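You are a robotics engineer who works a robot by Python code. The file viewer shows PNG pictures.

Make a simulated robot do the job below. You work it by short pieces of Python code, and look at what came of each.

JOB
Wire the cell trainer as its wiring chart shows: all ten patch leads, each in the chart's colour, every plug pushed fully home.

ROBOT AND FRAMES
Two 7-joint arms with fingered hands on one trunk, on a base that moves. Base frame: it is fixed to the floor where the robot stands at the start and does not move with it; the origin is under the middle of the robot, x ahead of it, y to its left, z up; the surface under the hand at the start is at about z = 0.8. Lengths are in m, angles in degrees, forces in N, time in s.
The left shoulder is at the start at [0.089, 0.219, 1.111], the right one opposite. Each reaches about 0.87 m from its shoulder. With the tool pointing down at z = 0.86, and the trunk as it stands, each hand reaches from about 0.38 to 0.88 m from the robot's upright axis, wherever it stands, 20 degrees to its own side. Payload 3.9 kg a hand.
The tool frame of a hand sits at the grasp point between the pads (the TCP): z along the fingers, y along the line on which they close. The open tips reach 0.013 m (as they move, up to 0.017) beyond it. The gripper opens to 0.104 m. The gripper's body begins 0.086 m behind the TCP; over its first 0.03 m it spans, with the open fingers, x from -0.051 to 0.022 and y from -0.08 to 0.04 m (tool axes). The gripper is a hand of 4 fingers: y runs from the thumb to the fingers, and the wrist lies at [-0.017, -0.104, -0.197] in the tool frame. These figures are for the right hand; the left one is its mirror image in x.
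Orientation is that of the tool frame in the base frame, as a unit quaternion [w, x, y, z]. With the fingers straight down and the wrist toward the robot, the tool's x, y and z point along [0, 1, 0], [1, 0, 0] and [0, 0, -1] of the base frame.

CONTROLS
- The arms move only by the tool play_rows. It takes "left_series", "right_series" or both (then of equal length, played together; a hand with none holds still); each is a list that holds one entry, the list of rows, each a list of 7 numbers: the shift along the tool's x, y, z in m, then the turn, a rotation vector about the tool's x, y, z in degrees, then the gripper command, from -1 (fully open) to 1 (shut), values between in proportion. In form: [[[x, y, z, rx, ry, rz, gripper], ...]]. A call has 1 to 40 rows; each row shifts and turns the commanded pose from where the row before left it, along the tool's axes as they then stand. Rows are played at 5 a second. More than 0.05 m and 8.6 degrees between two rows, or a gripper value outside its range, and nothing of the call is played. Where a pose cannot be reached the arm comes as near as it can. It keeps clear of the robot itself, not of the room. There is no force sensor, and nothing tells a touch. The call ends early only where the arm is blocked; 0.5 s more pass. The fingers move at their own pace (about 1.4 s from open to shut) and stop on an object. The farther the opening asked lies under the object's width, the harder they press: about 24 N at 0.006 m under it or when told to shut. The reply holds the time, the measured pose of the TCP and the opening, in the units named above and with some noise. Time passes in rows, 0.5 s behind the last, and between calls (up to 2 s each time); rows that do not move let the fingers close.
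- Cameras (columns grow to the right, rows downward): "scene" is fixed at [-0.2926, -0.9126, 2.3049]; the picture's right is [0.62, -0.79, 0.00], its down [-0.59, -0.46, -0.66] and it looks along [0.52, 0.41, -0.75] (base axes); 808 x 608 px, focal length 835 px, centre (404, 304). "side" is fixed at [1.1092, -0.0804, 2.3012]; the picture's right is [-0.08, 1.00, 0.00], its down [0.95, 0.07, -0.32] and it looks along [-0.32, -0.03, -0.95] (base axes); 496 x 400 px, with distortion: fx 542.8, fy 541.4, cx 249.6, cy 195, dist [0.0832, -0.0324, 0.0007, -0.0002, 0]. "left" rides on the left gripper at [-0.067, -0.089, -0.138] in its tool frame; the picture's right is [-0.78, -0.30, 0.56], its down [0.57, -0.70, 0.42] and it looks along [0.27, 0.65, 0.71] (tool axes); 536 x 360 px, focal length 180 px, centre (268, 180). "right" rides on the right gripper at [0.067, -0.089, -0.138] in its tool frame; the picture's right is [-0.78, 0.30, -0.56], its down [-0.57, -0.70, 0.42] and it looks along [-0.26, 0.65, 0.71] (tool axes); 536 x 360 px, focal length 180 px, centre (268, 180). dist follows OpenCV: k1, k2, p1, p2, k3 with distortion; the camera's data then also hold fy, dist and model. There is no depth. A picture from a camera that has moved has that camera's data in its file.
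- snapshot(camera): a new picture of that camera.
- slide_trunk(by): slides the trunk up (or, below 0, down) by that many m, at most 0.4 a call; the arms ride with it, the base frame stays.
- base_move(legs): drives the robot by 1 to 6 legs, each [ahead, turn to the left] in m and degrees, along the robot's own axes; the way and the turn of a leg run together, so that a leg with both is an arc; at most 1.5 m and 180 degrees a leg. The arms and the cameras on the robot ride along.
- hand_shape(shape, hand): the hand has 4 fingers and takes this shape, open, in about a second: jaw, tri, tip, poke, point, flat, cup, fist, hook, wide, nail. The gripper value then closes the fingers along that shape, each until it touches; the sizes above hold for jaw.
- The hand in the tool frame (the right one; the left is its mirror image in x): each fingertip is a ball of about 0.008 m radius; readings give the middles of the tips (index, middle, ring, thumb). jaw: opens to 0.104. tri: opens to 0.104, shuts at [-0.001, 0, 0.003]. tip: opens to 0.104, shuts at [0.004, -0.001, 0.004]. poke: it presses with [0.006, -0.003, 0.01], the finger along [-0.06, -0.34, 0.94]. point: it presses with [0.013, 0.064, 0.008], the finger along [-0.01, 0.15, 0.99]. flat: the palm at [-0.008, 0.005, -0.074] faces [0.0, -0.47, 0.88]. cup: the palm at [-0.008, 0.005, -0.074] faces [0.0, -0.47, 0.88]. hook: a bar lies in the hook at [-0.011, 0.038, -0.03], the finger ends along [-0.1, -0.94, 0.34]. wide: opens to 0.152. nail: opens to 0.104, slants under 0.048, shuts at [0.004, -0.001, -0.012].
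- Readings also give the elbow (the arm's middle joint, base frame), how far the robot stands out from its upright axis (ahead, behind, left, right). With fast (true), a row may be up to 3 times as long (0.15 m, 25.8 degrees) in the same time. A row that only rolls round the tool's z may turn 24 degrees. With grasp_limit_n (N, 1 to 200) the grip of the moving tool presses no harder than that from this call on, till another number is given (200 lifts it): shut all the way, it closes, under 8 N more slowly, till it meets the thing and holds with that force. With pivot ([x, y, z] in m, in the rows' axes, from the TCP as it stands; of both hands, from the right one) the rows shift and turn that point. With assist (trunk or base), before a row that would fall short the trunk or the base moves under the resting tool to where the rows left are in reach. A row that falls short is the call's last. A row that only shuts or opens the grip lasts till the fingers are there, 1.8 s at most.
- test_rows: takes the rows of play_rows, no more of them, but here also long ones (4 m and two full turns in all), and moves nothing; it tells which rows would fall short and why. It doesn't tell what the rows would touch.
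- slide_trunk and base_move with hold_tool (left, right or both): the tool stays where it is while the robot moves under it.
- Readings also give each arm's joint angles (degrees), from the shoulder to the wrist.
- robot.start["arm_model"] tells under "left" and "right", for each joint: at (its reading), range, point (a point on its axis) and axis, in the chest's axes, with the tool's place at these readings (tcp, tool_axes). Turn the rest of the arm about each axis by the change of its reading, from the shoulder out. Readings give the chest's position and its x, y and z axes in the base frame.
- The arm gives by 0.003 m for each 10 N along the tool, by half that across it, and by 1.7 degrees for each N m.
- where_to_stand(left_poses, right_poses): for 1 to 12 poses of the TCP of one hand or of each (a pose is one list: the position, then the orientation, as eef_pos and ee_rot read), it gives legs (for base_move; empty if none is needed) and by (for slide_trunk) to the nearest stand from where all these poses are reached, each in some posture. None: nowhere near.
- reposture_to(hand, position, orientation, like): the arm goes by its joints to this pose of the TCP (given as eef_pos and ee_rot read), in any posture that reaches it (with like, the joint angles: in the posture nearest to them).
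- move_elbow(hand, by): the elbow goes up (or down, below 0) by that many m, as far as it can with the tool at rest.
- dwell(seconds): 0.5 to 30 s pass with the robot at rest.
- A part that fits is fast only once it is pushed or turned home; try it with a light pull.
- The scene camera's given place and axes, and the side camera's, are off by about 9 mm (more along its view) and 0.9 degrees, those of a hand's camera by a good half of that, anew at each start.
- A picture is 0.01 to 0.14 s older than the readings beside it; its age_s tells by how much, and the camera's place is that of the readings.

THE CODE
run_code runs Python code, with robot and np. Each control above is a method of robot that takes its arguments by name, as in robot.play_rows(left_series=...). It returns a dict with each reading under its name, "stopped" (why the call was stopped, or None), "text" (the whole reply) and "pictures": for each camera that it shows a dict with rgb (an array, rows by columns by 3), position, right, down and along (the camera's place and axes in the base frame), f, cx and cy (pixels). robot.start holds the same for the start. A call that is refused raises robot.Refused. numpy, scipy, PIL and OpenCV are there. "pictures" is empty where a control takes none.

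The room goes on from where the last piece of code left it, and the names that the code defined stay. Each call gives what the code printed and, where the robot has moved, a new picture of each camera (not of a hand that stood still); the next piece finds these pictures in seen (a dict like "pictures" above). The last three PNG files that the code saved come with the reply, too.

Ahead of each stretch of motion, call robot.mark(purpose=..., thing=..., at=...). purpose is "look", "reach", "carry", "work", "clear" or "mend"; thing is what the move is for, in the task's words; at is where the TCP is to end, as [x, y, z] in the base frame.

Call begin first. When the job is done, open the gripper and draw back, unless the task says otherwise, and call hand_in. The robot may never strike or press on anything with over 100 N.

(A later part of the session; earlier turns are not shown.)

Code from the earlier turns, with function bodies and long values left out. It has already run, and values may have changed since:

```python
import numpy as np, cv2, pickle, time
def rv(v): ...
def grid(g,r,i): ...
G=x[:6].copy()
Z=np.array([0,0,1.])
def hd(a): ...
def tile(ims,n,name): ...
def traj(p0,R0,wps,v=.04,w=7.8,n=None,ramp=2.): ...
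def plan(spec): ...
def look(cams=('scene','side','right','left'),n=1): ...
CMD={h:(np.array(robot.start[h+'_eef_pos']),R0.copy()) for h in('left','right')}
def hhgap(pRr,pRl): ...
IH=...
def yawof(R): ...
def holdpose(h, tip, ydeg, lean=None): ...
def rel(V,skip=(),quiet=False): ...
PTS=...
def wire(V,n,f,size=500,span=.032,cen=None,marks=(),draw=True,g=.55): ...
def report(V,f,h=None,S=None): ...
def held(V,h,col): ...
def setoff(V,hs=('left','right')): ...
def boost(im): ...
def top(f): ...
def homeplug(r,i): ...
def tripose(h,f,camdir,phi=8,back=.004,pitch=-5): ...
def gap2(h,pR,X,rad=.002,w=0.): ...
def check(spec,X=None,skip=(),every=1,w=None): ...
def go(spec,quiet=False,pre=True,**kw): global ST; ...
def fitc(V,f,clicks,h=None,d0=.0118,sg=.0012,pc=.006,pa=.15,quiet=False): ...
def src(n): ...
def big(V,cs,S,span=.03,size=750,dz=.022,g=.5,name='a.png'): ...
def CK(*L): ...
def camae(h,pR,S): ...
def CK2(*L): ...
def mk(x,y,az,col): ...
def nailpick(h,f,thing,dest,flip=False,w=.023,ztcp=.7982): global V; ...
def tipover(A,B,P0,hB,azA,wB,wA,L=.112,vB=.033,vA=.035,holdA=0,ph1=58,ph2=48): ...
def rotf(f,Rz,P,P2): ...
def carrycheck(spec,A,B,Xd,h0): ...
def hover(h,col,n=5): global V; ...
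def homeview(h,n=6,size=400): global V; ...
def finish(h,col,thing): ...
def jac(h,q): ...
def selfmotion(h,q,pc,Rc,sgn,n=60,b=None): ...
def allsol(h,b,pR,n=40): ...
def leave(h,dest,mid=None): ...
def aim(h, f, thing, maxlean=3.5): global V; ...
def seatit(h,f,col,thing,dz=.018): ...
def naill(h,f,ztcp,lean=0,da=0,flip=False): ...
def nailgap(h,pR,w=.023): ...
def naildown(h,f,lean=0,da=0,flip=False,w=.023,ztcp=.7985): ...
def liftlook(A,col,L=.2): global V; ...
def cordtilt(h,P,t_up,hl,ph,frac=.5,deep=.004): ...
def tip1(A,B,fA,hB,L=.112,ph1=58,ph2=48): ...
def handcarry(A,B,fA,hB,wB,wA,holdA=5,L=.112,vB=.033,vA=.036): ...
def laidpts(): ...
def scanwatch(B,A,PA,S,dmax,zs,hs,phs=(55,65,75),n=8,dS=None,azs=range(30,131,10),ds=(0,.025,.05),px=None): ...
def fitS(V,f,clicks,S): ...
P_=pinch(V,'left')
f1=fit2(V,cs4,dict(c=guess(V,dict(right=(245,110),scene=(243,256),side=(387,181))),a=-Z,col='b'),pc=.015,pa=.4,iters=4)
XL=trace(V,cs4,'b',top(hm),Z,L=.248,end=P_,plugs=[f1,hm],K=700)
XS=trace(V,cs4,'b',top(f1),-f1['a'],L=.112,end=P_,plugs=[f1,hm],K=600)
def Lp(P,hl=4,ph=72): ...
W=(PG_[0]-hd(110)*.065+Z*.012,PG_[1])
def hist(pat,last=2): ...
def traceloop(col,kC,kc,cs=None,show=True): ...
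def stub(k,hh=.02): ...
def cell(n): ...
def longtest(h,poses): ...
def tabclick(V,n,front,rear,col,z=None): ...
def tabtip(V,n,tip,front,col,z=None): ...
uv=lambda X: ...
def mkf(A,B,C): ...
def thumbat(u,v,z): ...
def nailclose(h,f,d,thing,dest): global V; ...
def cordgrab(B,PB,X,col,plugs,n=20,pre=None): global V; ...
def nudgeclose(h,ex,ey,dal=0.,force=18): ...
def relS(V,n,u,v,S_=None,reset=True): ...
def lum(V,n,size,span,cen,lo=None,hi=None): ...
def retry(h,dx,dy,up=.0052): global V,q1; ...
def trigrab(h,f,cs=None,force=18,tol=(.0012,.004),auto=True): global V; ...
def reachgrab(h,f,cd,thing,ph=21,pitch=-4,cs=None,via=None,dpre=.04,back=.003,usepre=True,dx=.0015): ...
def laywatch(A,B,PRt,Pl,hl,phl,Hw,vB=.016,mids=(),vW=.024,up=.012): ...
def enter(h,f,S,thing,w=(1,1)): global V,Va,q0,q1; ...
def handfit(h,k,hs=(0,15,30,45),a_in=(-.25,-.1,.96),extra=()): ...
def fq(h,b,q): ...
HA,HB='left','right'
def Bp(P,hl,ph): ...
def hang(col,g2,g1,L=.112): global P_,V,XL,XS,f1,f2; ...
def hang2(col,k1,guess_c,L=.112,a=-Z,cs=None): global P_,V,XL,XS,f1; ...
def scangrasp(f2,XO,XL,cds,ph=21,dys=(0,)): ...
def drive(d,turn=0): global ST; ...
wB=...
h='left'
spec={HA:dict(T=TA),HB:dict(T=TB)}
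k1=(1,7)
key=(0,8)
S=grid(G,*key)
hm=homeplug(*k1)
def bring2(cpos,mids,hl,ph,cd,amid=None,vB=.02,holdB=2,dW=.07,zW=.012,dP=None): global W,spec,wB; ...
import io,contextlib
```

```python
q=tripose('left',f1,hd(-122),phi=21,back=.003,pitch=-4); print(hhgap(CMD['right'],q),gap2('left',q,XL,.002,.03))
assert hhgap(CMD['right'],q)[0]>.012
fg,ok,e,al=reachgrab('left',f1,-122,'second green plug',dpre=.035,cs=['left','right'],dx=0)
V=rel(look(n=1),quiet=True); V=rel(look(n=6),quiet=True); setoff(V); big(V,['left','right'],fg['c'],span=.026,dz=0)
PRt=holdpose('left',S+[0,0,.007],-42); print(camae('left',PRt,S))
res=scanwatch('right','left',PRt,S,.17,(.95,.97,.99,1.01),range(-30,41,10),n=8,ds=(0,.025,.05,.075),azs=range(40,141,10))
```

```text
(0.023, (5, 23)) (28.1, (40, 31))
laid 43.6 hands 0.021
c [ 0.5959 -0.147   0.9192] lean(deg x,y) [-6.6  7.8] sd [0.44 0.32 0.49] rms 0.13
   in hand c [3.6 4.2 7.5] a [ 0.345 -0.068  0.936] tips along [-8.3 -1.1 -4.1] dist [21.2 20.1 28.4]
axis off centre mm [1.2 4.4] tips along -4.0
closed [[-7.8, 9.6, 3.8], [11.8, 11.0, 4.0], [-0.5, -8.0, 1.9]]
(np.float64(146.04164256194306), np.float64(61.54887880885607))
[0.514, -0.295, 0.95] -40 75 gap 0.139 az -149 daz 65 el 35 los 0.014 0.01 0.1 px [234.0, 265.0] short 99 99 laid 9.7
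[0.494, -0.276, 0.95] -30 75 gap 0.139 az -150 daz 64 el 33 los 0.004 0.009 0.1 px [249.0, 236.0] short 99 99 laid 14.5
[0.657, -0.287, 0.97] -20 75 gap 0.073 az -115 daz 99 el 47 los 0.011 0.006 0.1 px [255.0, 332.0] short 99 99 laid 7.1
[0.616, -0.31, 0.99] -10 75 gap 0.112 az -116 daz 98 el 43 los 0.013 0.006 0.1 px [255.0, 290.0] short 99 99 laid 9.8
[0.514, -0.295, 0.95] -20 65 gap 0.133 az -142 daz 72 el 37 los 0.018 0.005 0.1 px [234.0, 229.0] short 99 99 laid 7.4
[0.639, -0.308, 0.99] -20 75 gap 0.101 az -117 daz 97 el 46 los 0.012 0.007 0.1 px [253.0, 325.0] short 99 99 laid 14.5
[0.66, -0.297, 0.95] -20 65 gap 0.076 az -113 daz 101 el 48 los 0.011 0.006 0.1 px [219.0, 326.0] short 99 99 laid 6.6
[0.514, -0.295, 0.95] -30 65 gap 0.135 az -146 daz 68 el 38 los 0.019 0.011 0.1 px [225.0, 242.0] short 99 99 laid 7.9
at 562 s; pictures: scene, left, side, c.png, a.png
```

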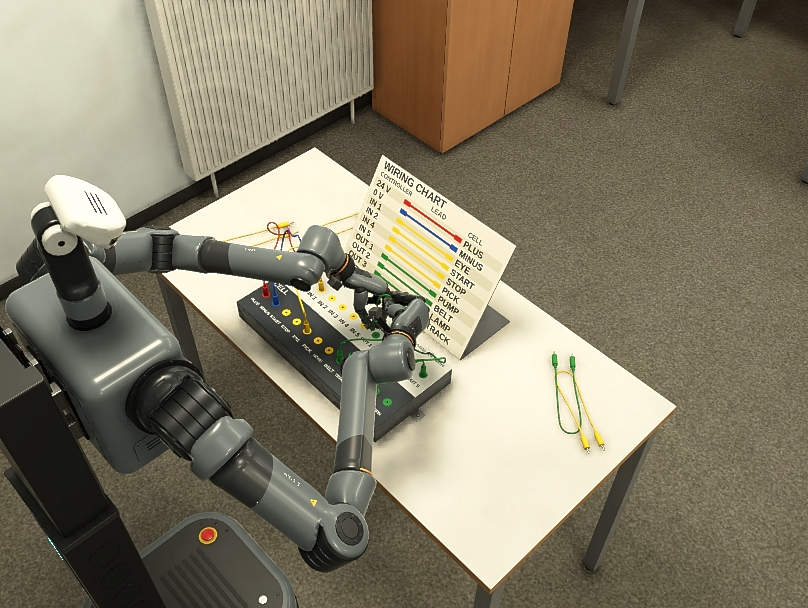

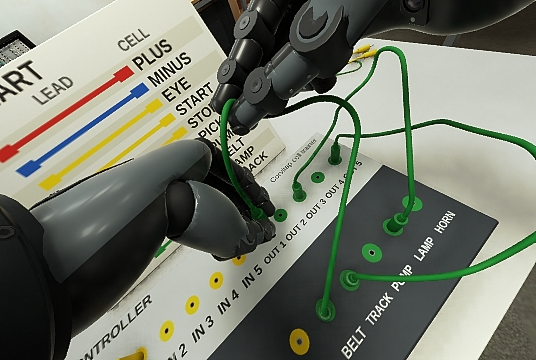

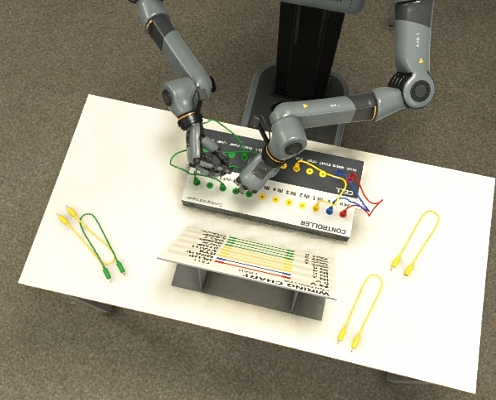

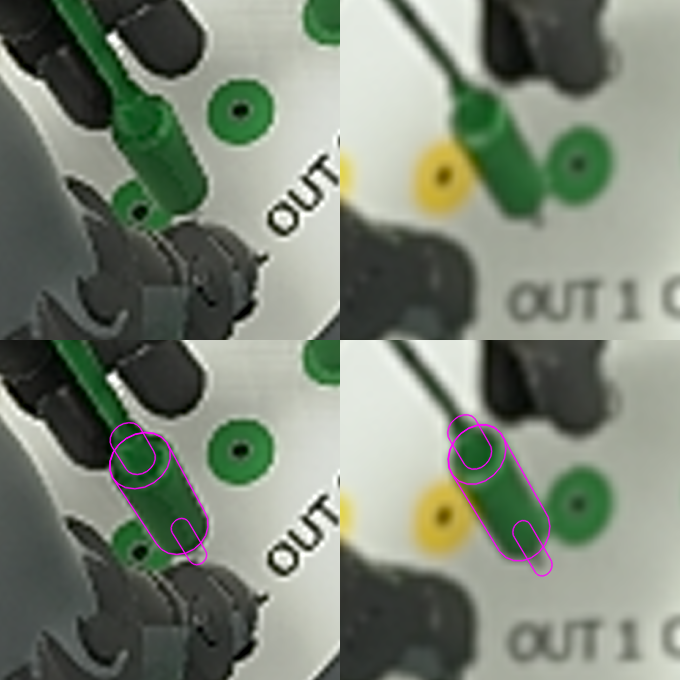

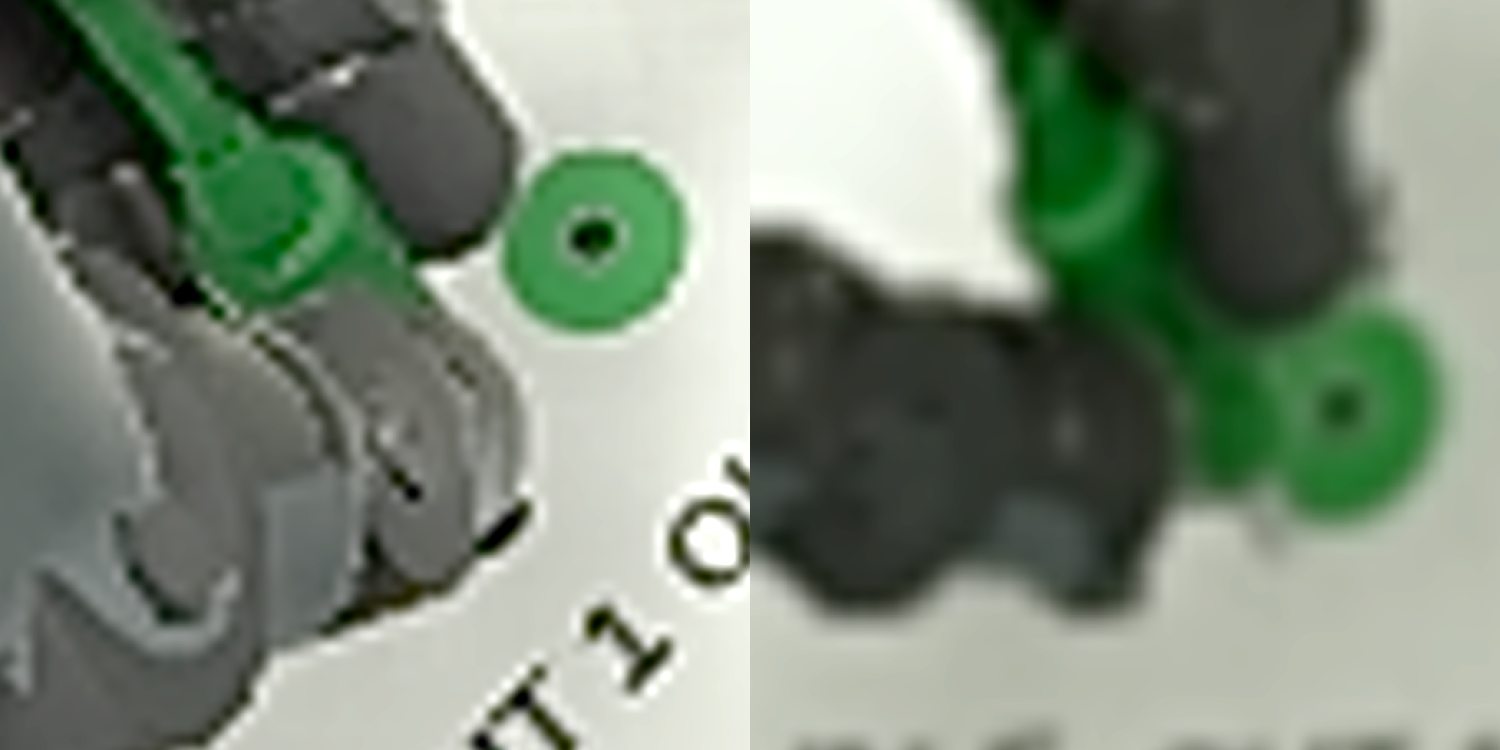

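```python
ck=CK(('left','rear',270,222,.5),('left','edge',378,212,.5),('left','edge',420,285,.5),('right','rear',1085,178,.5),('right','tip',1276,545,.7),('right','fring',1228,494,.6),('right','fring',1283,440,.8),('right','edge',1050,290,.8))
f=fitc(V,held(V,h,'g'),ck,h,pc=.005,pa=.2); report(V,f,h)
PRt=holdpose(h,S+[0,0,.007],-42); Hw=Bp([.628,-.308,.995],-14,75)
spec=laywatch(HA,HB,PRt,[.642,-.224,.976],-14,50,Hw,vB=.012,mids=[Bp([.635,-.275,1.012],-16,62)])
check(spec,every=3); pp=plan(spec); print([round(float(np.linalg.norm(b[0]-(a[0]+a[1]@(IH[h][0]-IH[h][1]*.022)))),3) for a,b in zip(pp[HA][0],pp[HB][0])],min(hhgap(b,a)[0] for a,b in zip(pp[HA][0],pp[HB][0])))
```

```text
residuals [('l', 'rear', [0.2, -0.2]), ('l', 'edge', [0.1]), ('l', 'edge', [-0.2]), ('r', 'rear', [-0.5, 0.2]), ('r', 'tip', [-0.2, 0.0]), ('r', 'fring', [-0.3]), ('r', 'fring', [0.1]), ('r', 'edge', [-0.7])]
c [ 0.5999 -0.1487  0.9191] lean(deg x,y) [-11.3   6.6] sd [0.86 0.82 0.83] rms 0.59
   in hand c [3.5 4.6 6.2] a [ 0.285 -0.128  0.95 ] tips along [-6.1 -0.5 -3.6] dist [11.  10.7 13.4]
 0 hh   22 | r [ 0.613 -0.191  1.019] floor 137.2 chart 180 plugs 103.5 laid (47.5, (35, 67)) | l [ 0.595 -0.149  0.927] floor 58.3 chart 150 plugs 52.5 laid (51.1, (9, 95))
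 3 hh   18 | r [ 0.63  -0.21   0.994] floor 119.8 chart 152 plugs 88.7 laid (35.6, (36, 69)) | l [ 0.6   -0.158  0.918] floor 50.7 chart 141 plugs 39.7 laid (38.4, (9, 95))
 6 hh   16 | r [ 0.642 -0.223  0.977] floor 105.4 chart 132 plugs 78.5 laid (29.3, (36, 71)) | l [ 0.607 -0.168  0.909] floor 42.6 chart 131 plugs 26.1 laid (24.9, (9, 95))
 9 hh   14 | r [ 0.642 -0.223  0.977] floor 105.7 chart 128 plugs 76.8 laid (29.3, (36, 71)) | l [ 0.609 -0.172  0.906] floor 39.9 chart 127 plugs 21.7 laid (20.6, (9, 95))
12 hh   43 | r [ 0.636 -0.244  0.999] floor 127.5 chart 141 plugs 100.3 laid (43.3, (35, 72)) | l [ 0.609 -0.172  0.898] floor 31.9 chart 123 plugs 17.5 laid (18.0, (10, 95))
15 hh  101 | r [ 0.63  -0.302  1.001] floor 116.3 chart 142 plugs 99.7 laid (19.9, (28, 74)) | l [ 0.609 -0.172  0.894] floor 27.9 chart 121 plugs 16.0 laid (16.5, (10, 95))
16 hh  105 | r [ 0.628 -0.308  0.996] floor 111.0 chart 141 plugs 96.6 laid (16.4, (5, 71)) | l [ 0.609 -0.172  0.894] floor 27.9 chart 121 plugs 16.0 laid (16.5, (10, 95))
17 rows: every row is in reach
[0.088, 0.085, 0.083, 0.081, 0.08, 0.08, 0.079, 0.079, 0.079, 0.079, 0.082, 0.093, 0.111, 0.136, 0.152, 0.158, 0.159] 0.014
at 562 s; pictures: scene, side
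```

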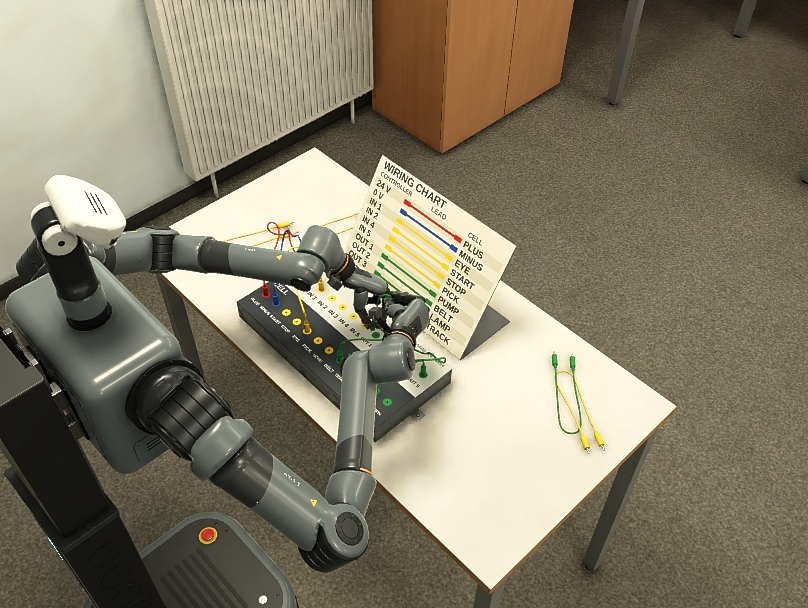

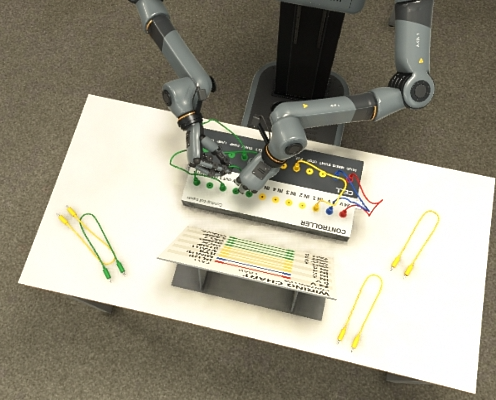

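```python
robot.mark(purpose='carry',thing='green plug over OUT 2',at=[float(x) for x in PRt[0]])
go(spec); hover(h,'g')
```

```text
17 rows, clock 566.1
  right [ 0.6299 -0.3079  0.994 ] err [ 1.8 -0.2 -2. ] w 0.0234 q [55, 79, -91, 97, 60, 29, 99]
  left [ 0.6101 -0.1713  0.8934] err [ 1.3  0.4 -1.1] w 0.0044 q [42, 26, -56, 92, 40, -47, 36]
right no sockets
left n 3 dt [ 1.45  1.12 -0.58] dr [-0.01 -0.    0.02] sd [0.25 0.25 0.3 ] max px 0.14
right no sockets
 left true [ 0.6107 -0.171   0.8925] minus cmd mm [ 1.87  0.71 -1.94] deg [ 0.13  0.07 -0.09] tips [[-7.8, 11.4, 4.3], [11.8, 11.0, 4.0], [-1.6, -7.7, 1.2]]
at 566 s; pictures: scene, right, left, side, a.png, b.png
```

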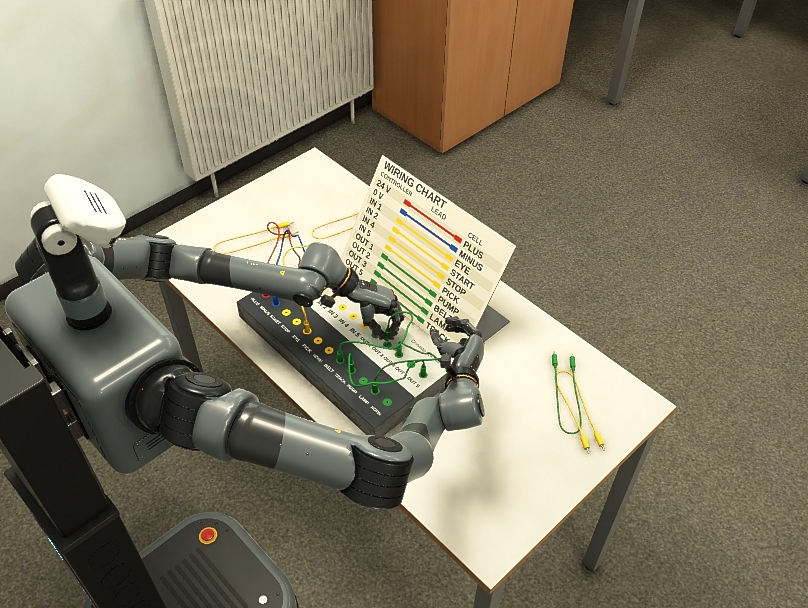

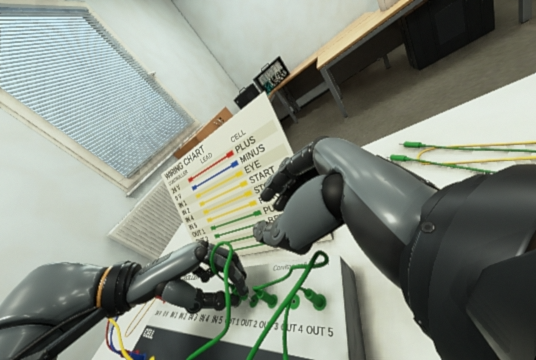

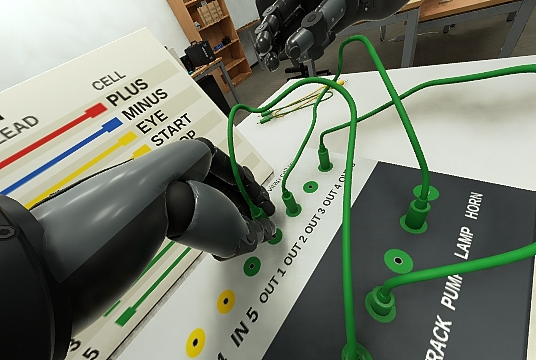

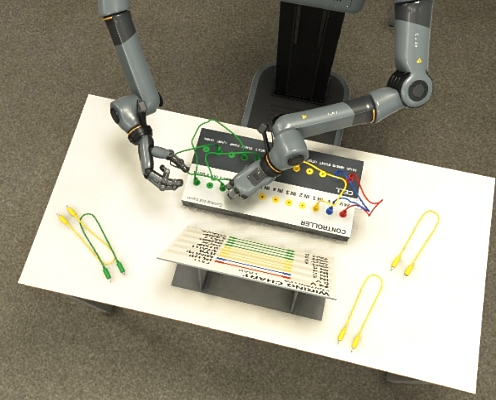

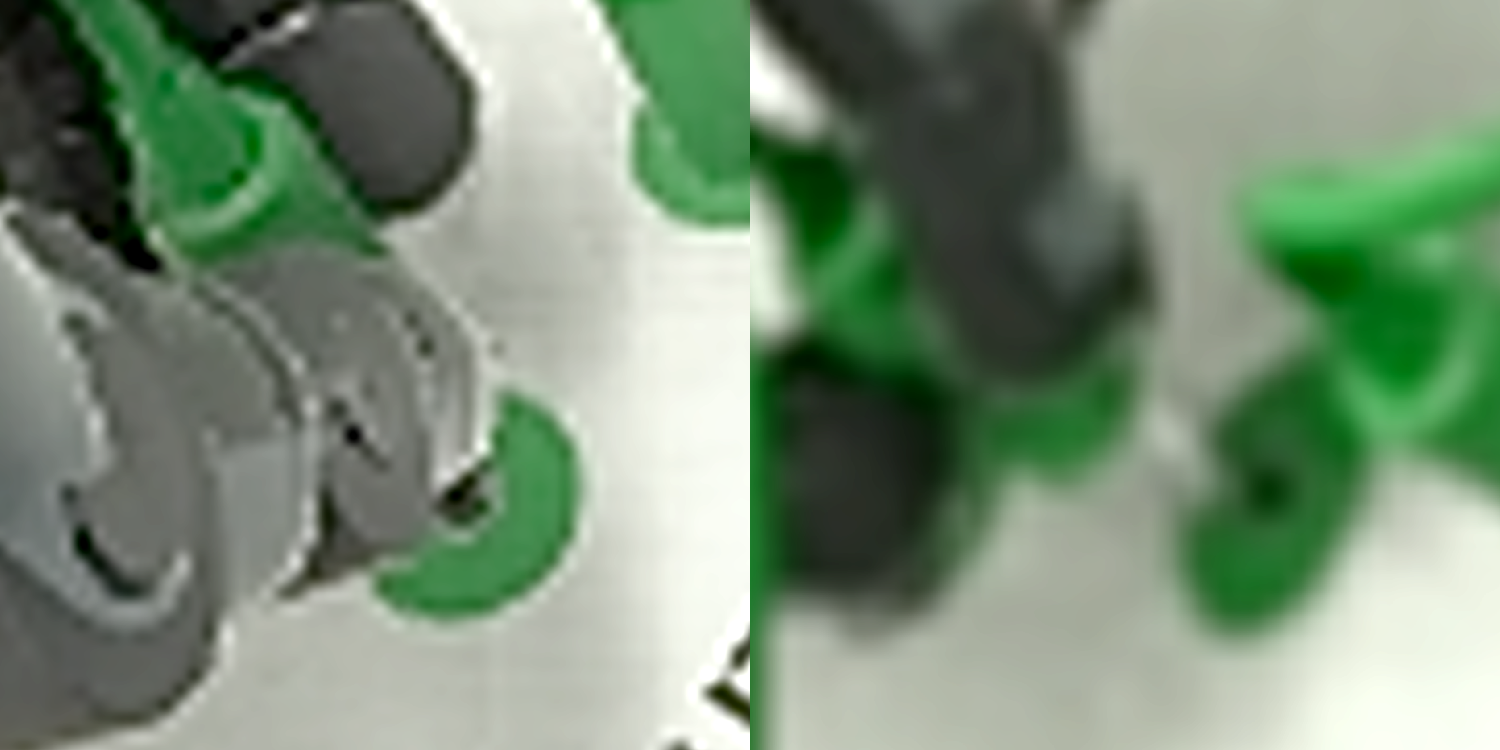

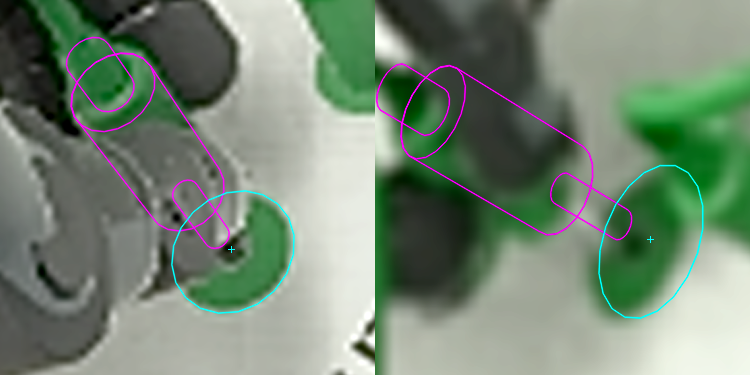

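```python
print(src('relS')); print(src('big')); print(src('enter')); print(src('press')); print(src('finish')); print(PTS.keys())
hist('relS\(',3)
```

```text
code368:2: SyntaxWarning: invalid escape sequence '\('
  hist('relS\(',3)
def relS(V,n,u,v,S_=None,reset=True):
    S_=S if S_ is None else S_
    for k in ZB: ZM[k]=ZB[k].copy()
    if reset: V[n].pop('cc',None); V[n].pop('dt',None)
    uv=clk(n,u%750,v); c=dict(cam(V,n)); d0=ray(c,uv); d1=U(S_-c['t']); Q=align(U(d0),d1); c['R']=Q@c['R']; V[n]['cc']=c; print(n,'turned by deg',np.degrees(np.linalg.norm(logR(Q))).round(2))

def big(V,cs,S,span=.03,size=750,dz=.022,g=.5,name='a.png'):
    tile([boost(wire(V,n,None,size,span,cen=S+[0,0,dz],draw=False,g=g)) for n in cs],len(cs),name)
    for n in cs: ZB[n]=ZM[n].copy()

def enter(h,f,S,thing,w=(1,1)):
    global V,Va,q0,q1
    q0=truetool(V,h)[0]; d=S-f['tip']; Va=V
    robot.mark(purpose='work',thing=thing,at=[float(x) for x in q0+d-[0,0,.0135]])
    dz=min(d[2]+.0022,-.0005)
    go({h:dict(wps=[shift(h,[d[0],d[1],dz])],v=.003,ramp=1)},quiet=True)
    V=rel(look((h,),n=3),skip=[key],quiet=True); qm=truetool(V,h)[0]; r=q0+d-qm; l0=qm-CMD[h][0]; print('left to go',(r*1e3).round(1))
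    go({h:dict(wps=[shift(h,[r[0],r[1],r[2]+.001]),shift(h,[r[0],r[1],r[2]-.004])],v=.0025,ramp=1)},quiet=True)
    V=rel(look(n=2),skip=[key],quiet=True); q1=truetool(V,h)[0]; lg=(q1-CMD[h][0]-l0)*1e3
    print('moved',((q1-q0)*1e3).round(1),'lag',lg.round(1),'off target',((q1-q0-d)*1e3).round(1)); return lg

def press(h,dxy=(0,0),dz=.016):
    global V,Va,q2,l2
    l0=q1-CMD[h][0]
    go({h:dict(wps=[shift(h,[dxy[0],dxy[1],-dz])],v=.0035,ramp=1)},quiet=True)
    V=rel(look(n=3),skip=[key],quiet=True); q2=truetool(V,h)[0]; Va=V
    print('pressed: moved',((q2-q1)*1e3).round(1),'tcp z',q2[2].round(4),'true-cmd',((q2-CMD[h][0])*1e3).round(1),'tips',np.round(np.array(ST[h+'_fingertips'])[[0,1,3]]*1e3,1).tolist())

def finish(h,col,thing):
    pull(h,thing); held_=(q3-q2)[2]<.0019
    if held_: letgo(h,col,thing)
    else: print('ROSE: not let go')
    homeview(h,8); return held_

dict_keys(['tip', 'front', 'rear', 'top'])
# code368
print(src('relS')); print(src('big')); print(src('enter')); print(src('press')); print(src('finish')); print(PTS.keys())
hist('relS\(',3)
at 566 s; pictures: none, as the robot has not moved
```

```python
relS(V,'right',1268,487)
big(V,['left','right'],S,span=.027,dz=.02)
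f0=held(V,h,'g'); report(V,f0,None,S)
tile([boost(wire(V,n_,f0,750,.027,cen=S+[0,0,.02],g=.5,marks=[S])) for n_ in('left','right')],2,'b.png')
```

```text
right turned by deg 0.4
c [ 0.6158 -0.1735  0.8862] lean(deg x,y) [-0.2  0.1]
   tip-socket mm [0.1  0.7  6.03]
at 566 s; pictures: a.png, b.png
```

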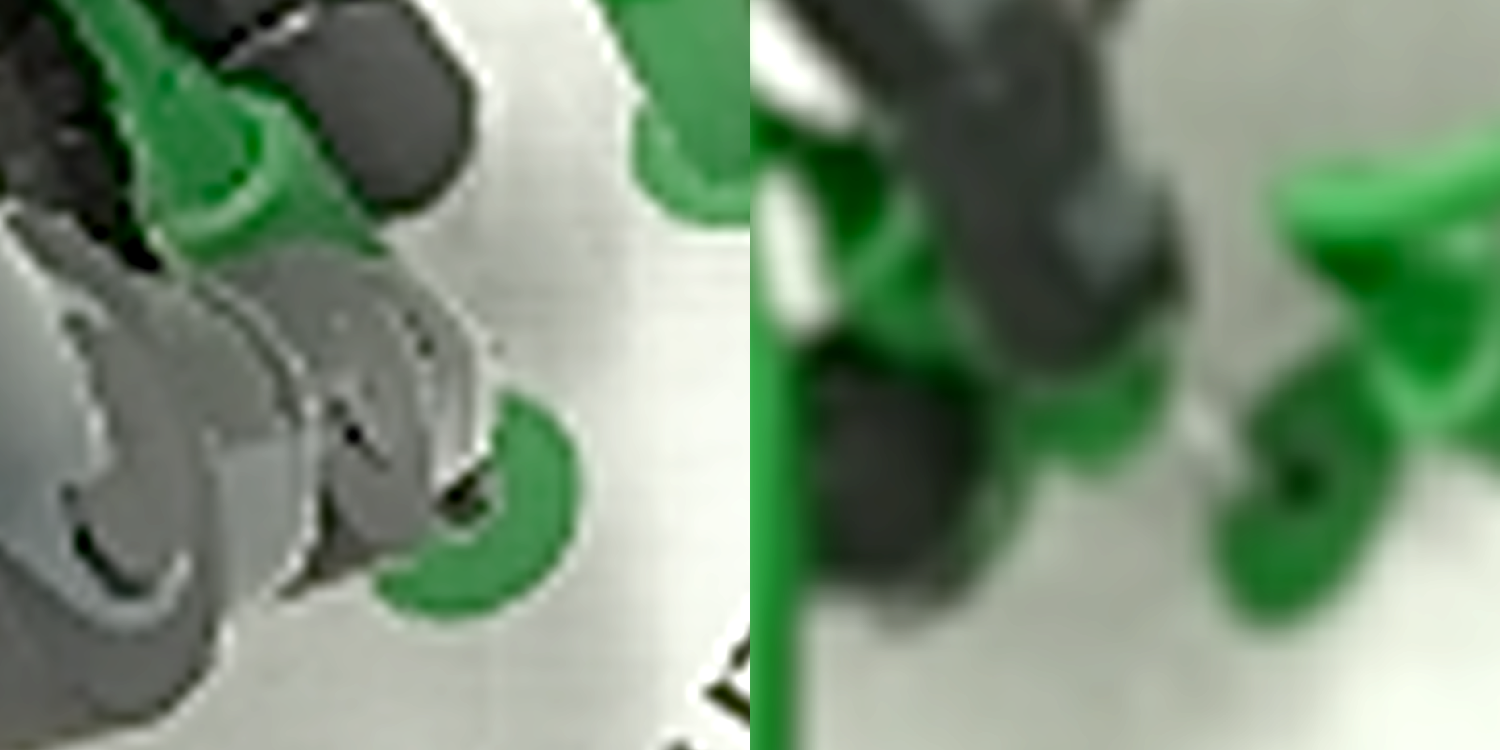

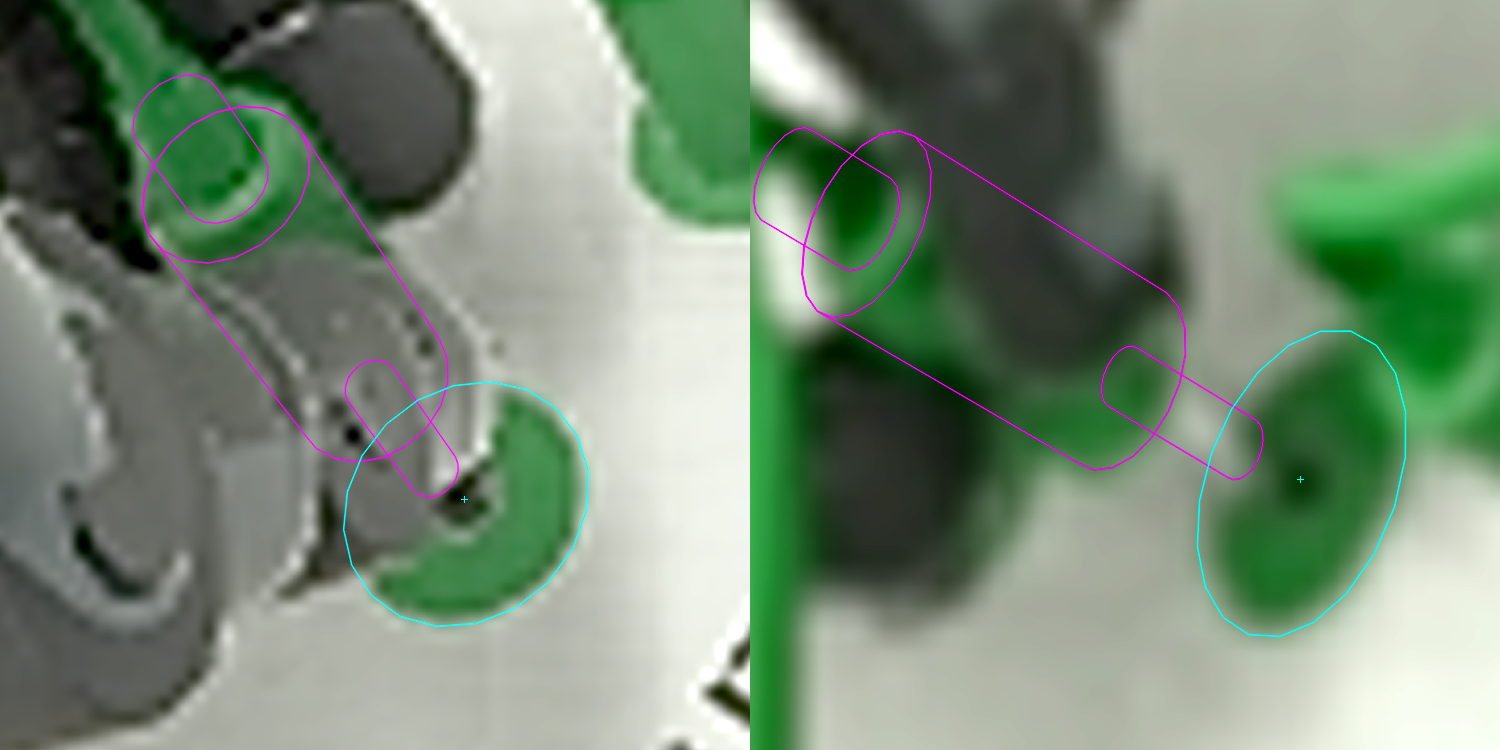

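```python
f=fitc(V,held(V,h,'g'),CK(('left','edge',368,235,.5),('left','edge',312,138,.6),('left','edge',158,243,.6),('left','rear',222,172,.8),('left','axis',105,25,1.5),
  ('right','edge',1050,455,.7),('right','edge',880,350,.8),('right','axis',1208,442,.6),('right','tip',1240,468,1.0),('right','fring',1168,380,.8),('right','fring',1125,452,.8),('right','ring',900,235,.9)),h,pc=.004,pa=.08); report(V,f,h,S)
tile([boost(wire(V,n_,f,750,.027,cen=S+[0,0,.02],g=.5,marks=[S])) for n_ in('left','right')],2,'b.png')
tile([boost(wire(V,'right',None,750,.012,cen=S+[0,0,.008],g=1.,draw=False))],1,'a.png')
```

```text
residuals [('l', 'edge', [-0.3]), ('l', 'edge', [0.2]), ('l', 'edge', [-0.1]), ('l', 'rear', [0.1, 0.3]), ('l', 'axis', [-0.4]), ('r', 'edge', [-0.2]), ('r', 'edge', [-0.3]), ('r', 'axis', [0.1]), ('r', 'tip', [-0.5, -0.5]), ('r', 'fring', [0.0]), ('r', 'fring', [-0.1]), ('r', 'ring', [0.0])]
c [ 0.6152 -0.1734  0.8872] lean(deg x,y) [-0.9  0.2] sd [0.77 1.04 0.82] rms 0.34
   tip-socket mm [-0.85  0.82  7.04]
   in hand c [2.8 4.2 5.3] a [ 0.277 -0.139  0.951] tips along [-4.9  0.3 -3.4] dist [11.9 11.3 12.9]
at 566 s; pictures: b.png, a.png
```

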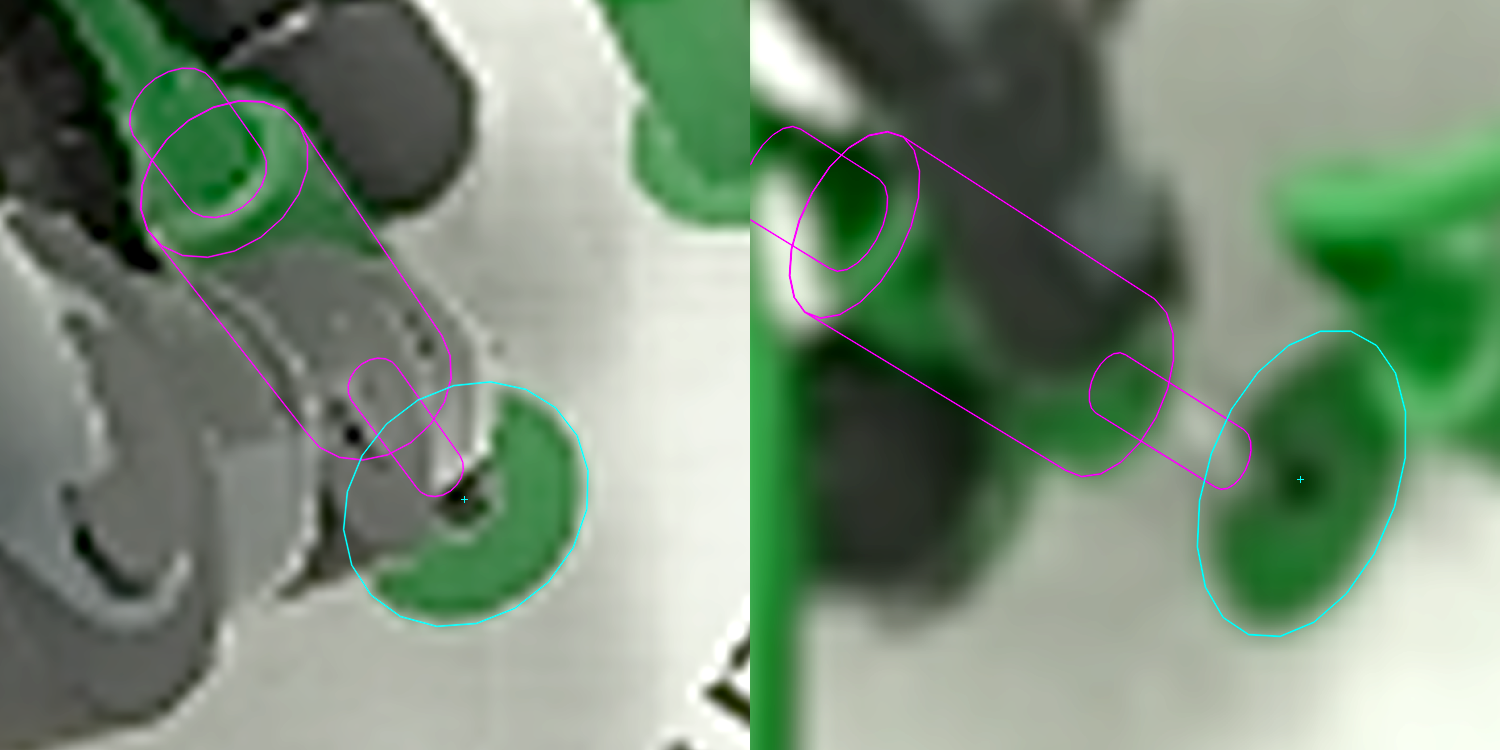

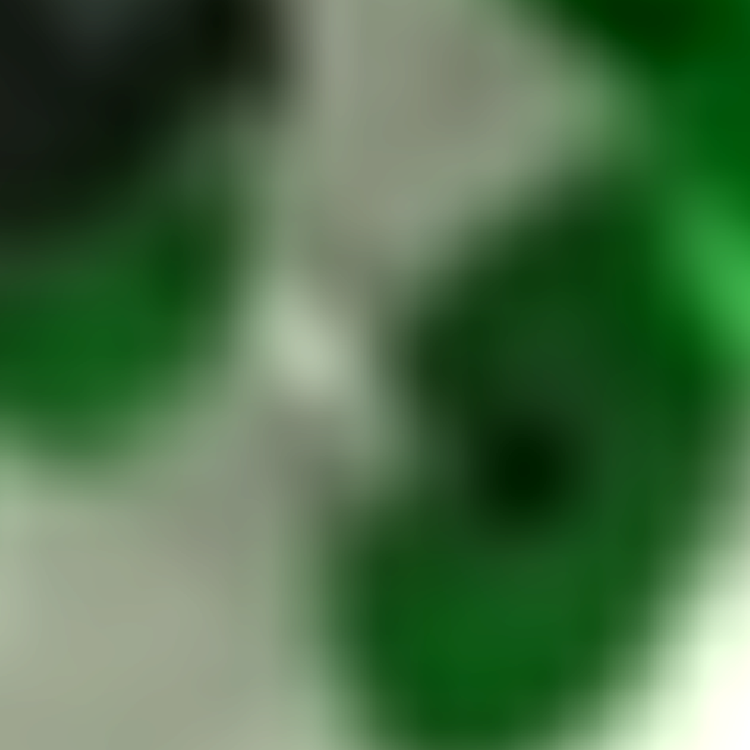

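```python
lg=aim(h,f,'green plug into OUT 2')
```

```text
left to go [-0.  -0.2 -2.7]
right no sockets
moved [  2.   -1.3 -10.5] lag [ 1.1 -0.5  0.6] off target [ 1.1 -0.5 -3.4]
[[-7.8, 11.4, 4.3], [11.8, 11.0, 4.0], [-1.6, -7.7, 1.2]]
at 568 s; pictures: scene, left, side, a.png
```

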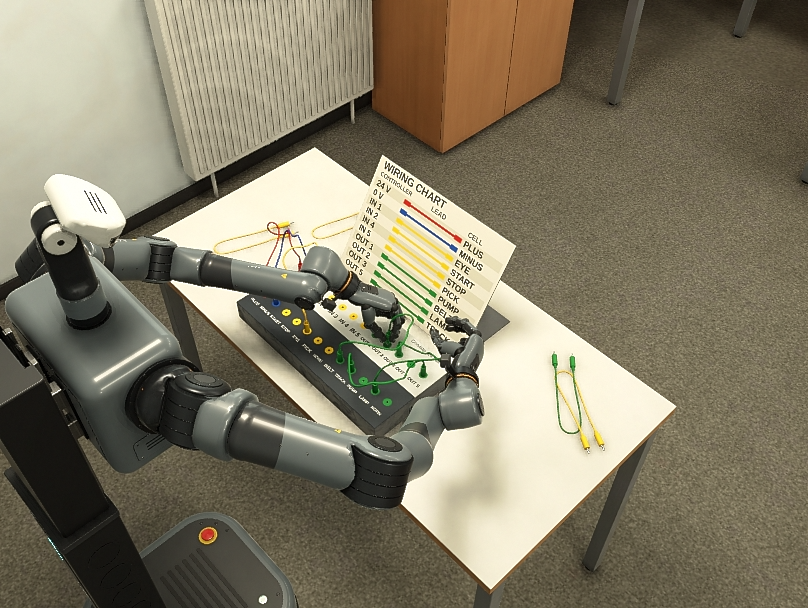

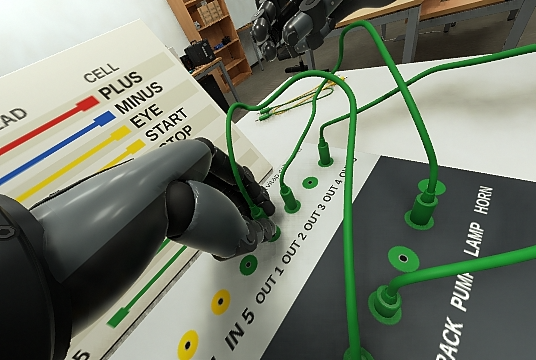

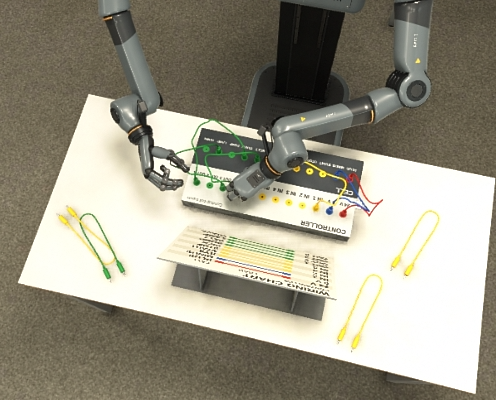

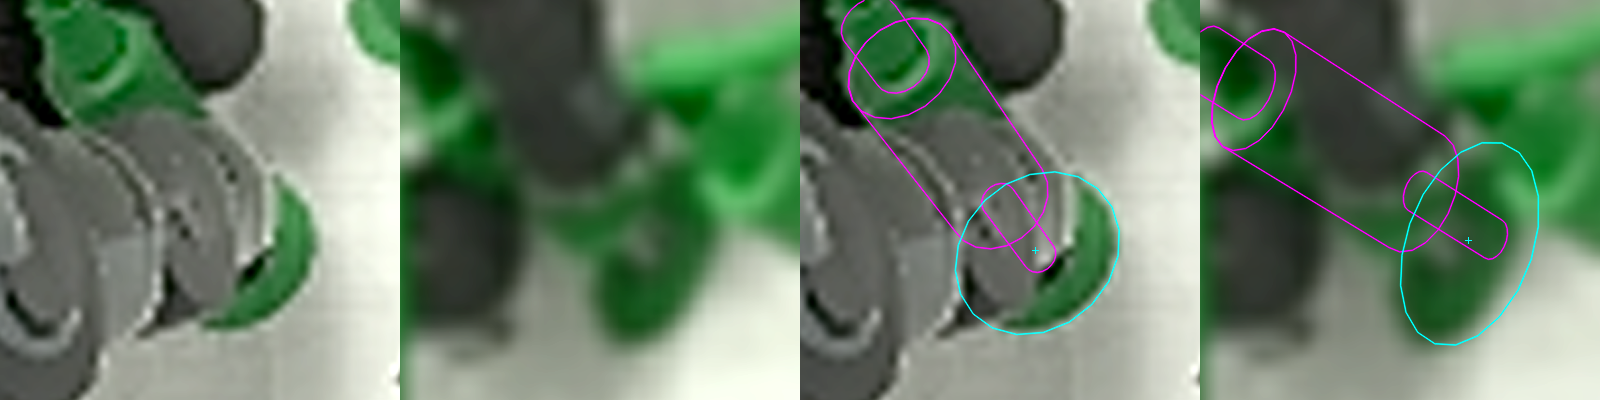

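```python
ok=seatit(h,f,'g','green plug into OUT 2'); print(ok)
```

```text
right no sockets
pressed: moved [-0.8 -0.3 -6.3] tcp z 0.8757 true-cmd [ 2.7 -0.  10.8] tips [[-7.8, 11.4, 4.3], [10.8, 10.3, 4.1], [-1.6, -7.7, 1.2]]
stop - expected mm 3.7
NOT at the expected depth
right no sockets
False
at 569 s; pictures: scene, left, side, a.png
```

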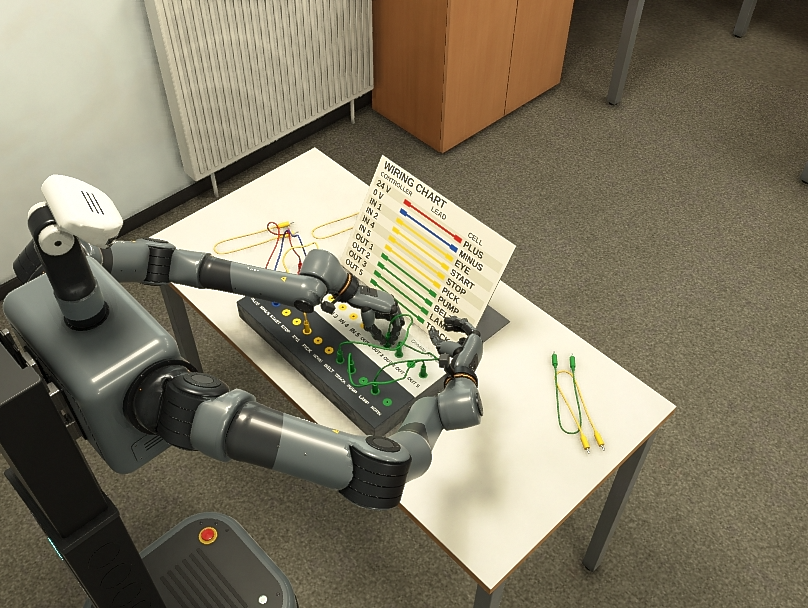

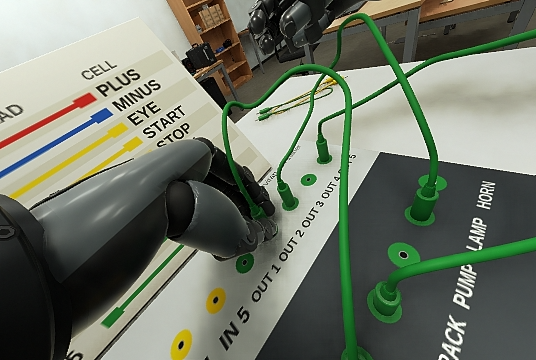

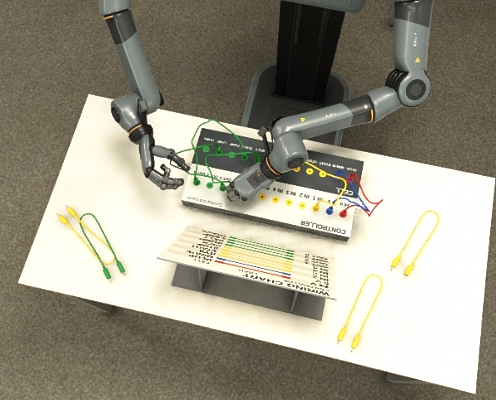

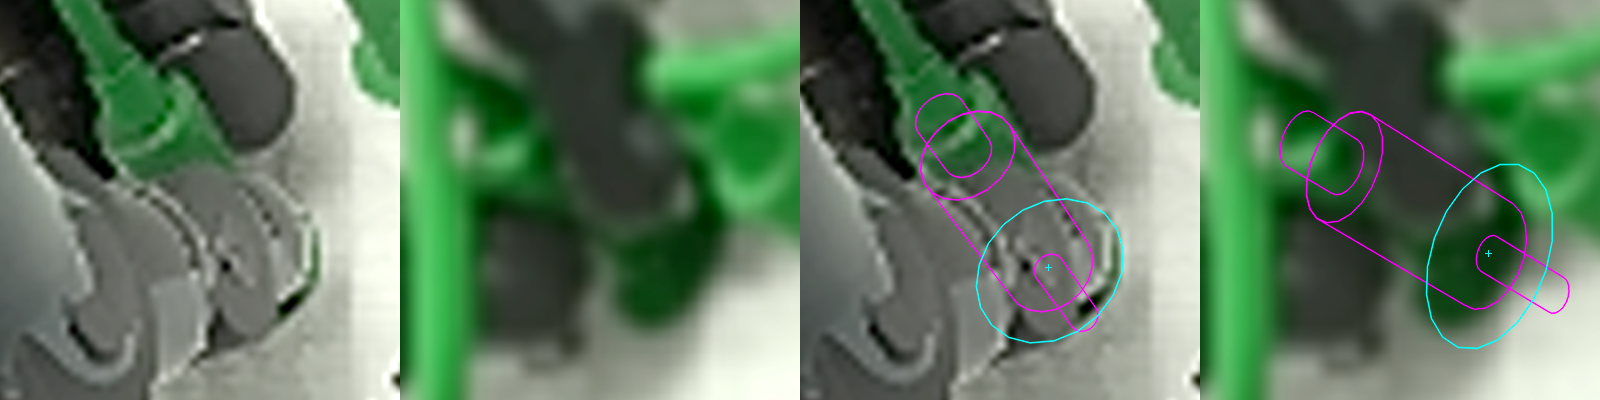

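```python
hist('proud',4)
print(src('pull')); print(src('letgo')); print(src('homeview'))
big(V,['left','right'],S,span=.027,dz=.016)
```

```text
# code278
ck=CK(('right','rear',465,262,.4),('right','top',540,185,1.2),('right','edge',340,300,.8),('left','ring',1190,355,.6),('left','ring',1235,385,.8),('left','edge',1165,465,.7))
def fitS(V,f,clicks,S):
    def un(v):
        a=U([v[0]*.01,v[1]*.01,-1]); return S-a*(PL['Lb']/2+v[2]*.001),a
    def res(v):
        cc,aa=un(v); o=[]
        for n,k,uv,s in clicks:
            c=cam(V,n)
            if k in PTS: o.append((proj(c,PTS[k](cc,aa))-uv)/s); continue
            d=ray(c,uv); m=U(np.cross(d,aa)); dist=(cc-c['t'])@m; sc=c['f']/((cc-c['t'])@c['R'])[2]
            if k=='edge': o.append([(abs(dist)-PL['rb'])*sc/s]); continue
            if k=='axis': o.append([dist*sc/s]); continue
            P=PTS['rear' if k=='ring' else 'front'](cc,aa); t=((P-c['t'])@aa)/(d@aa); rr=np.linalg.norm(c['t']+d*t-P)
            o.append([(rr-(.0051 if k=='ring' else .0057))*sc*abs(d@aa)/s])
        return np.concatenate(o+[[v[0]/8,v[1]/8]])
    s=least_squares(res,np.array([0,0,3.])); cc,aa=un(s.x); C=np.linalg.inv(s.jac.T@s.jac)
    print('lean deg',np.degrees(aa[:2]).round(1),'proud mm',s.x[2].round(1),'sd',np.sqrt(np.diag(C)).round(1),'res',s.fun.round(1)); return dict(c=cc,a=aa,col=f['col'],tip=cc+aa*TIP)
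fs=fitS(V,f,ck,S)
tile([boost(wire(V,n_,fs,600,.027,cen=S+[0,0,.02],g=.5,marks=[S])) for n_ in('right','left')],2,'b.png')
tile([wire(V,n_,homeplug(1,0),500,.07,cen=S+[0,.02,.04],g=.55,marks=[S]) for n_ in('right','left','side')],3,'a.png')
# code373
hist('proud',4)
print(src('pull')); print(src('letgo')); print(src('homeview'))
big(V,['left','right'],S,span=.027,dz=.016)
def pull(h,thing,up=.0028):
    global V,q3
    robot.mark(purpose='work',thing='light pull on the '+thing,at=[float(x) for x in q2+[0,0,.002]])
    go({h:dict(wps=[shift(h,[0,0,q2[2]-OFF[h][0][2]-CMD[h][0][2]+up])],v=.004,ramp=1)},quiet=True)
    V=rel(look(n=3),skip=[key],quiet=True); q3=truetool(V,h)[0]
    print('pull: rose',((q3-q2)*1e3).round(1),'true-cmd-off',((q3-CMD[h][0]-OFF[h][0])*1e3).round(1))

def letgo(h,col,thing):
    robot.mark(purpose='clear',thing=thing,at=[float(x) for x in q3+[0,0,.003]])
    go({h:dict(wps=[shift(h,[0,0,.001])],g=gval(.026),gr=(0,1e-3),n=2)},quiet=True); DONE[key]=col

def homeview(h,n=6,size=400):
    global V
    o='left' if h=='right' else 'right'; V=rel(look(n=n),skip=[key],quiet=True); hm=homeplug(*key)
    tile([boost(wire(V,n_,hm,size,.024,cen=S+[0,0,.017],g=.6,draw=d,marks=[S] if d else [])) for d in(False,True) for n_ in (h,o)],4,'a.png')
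at 569 s; pictures: a.png
```

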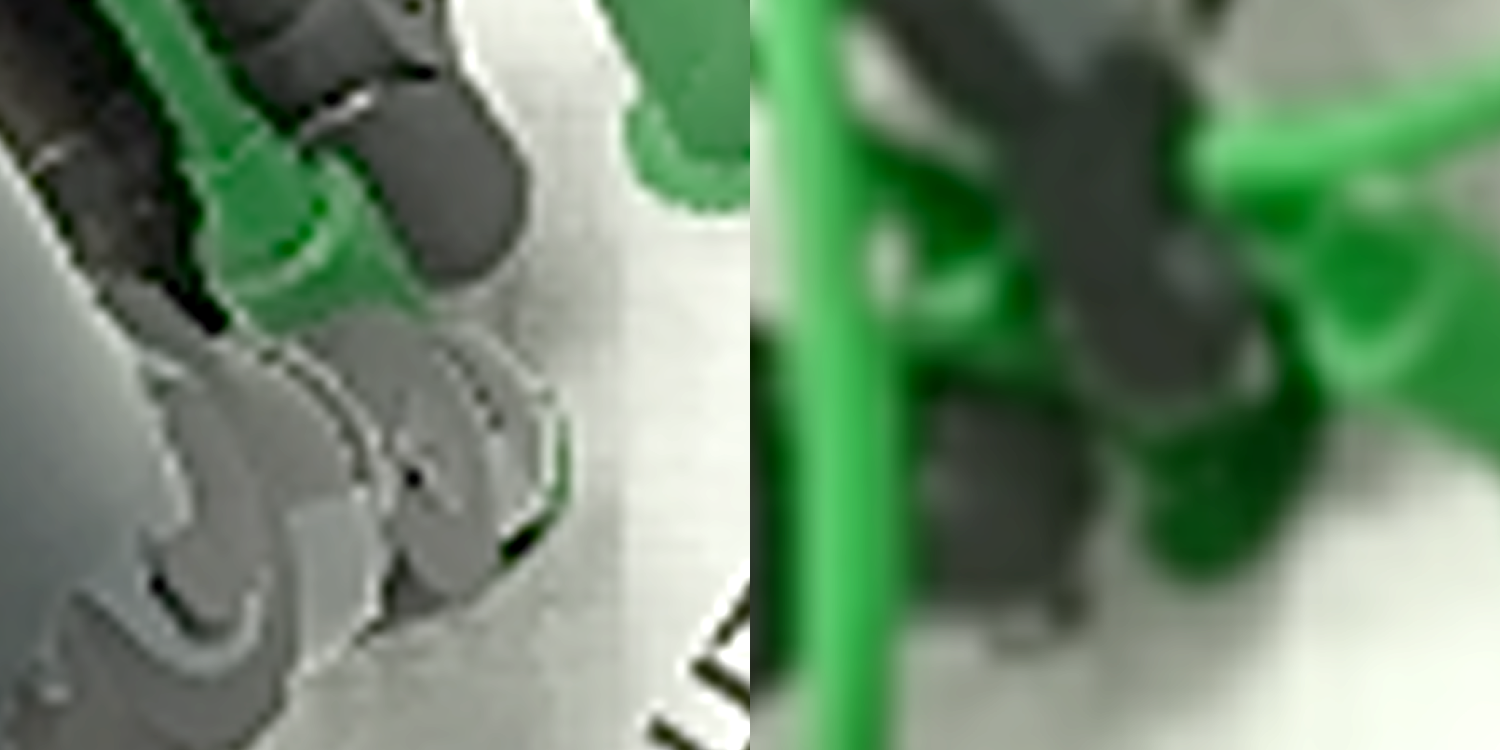

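```python
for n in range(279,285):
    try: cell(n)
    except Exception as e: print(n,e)
fs=fitS(V,f,CK(('left','rear',285,240,.7),('left','edge',415,300,.5),('left','edge',222,305,.6),('left','axis',150,70,1.5)),S)
```

```text
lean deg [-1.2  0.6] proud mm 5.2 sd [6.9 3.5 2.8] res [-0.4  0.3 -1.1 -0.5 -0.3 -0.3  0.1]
at 569 s; pictures: none, as the robot has not moved
```

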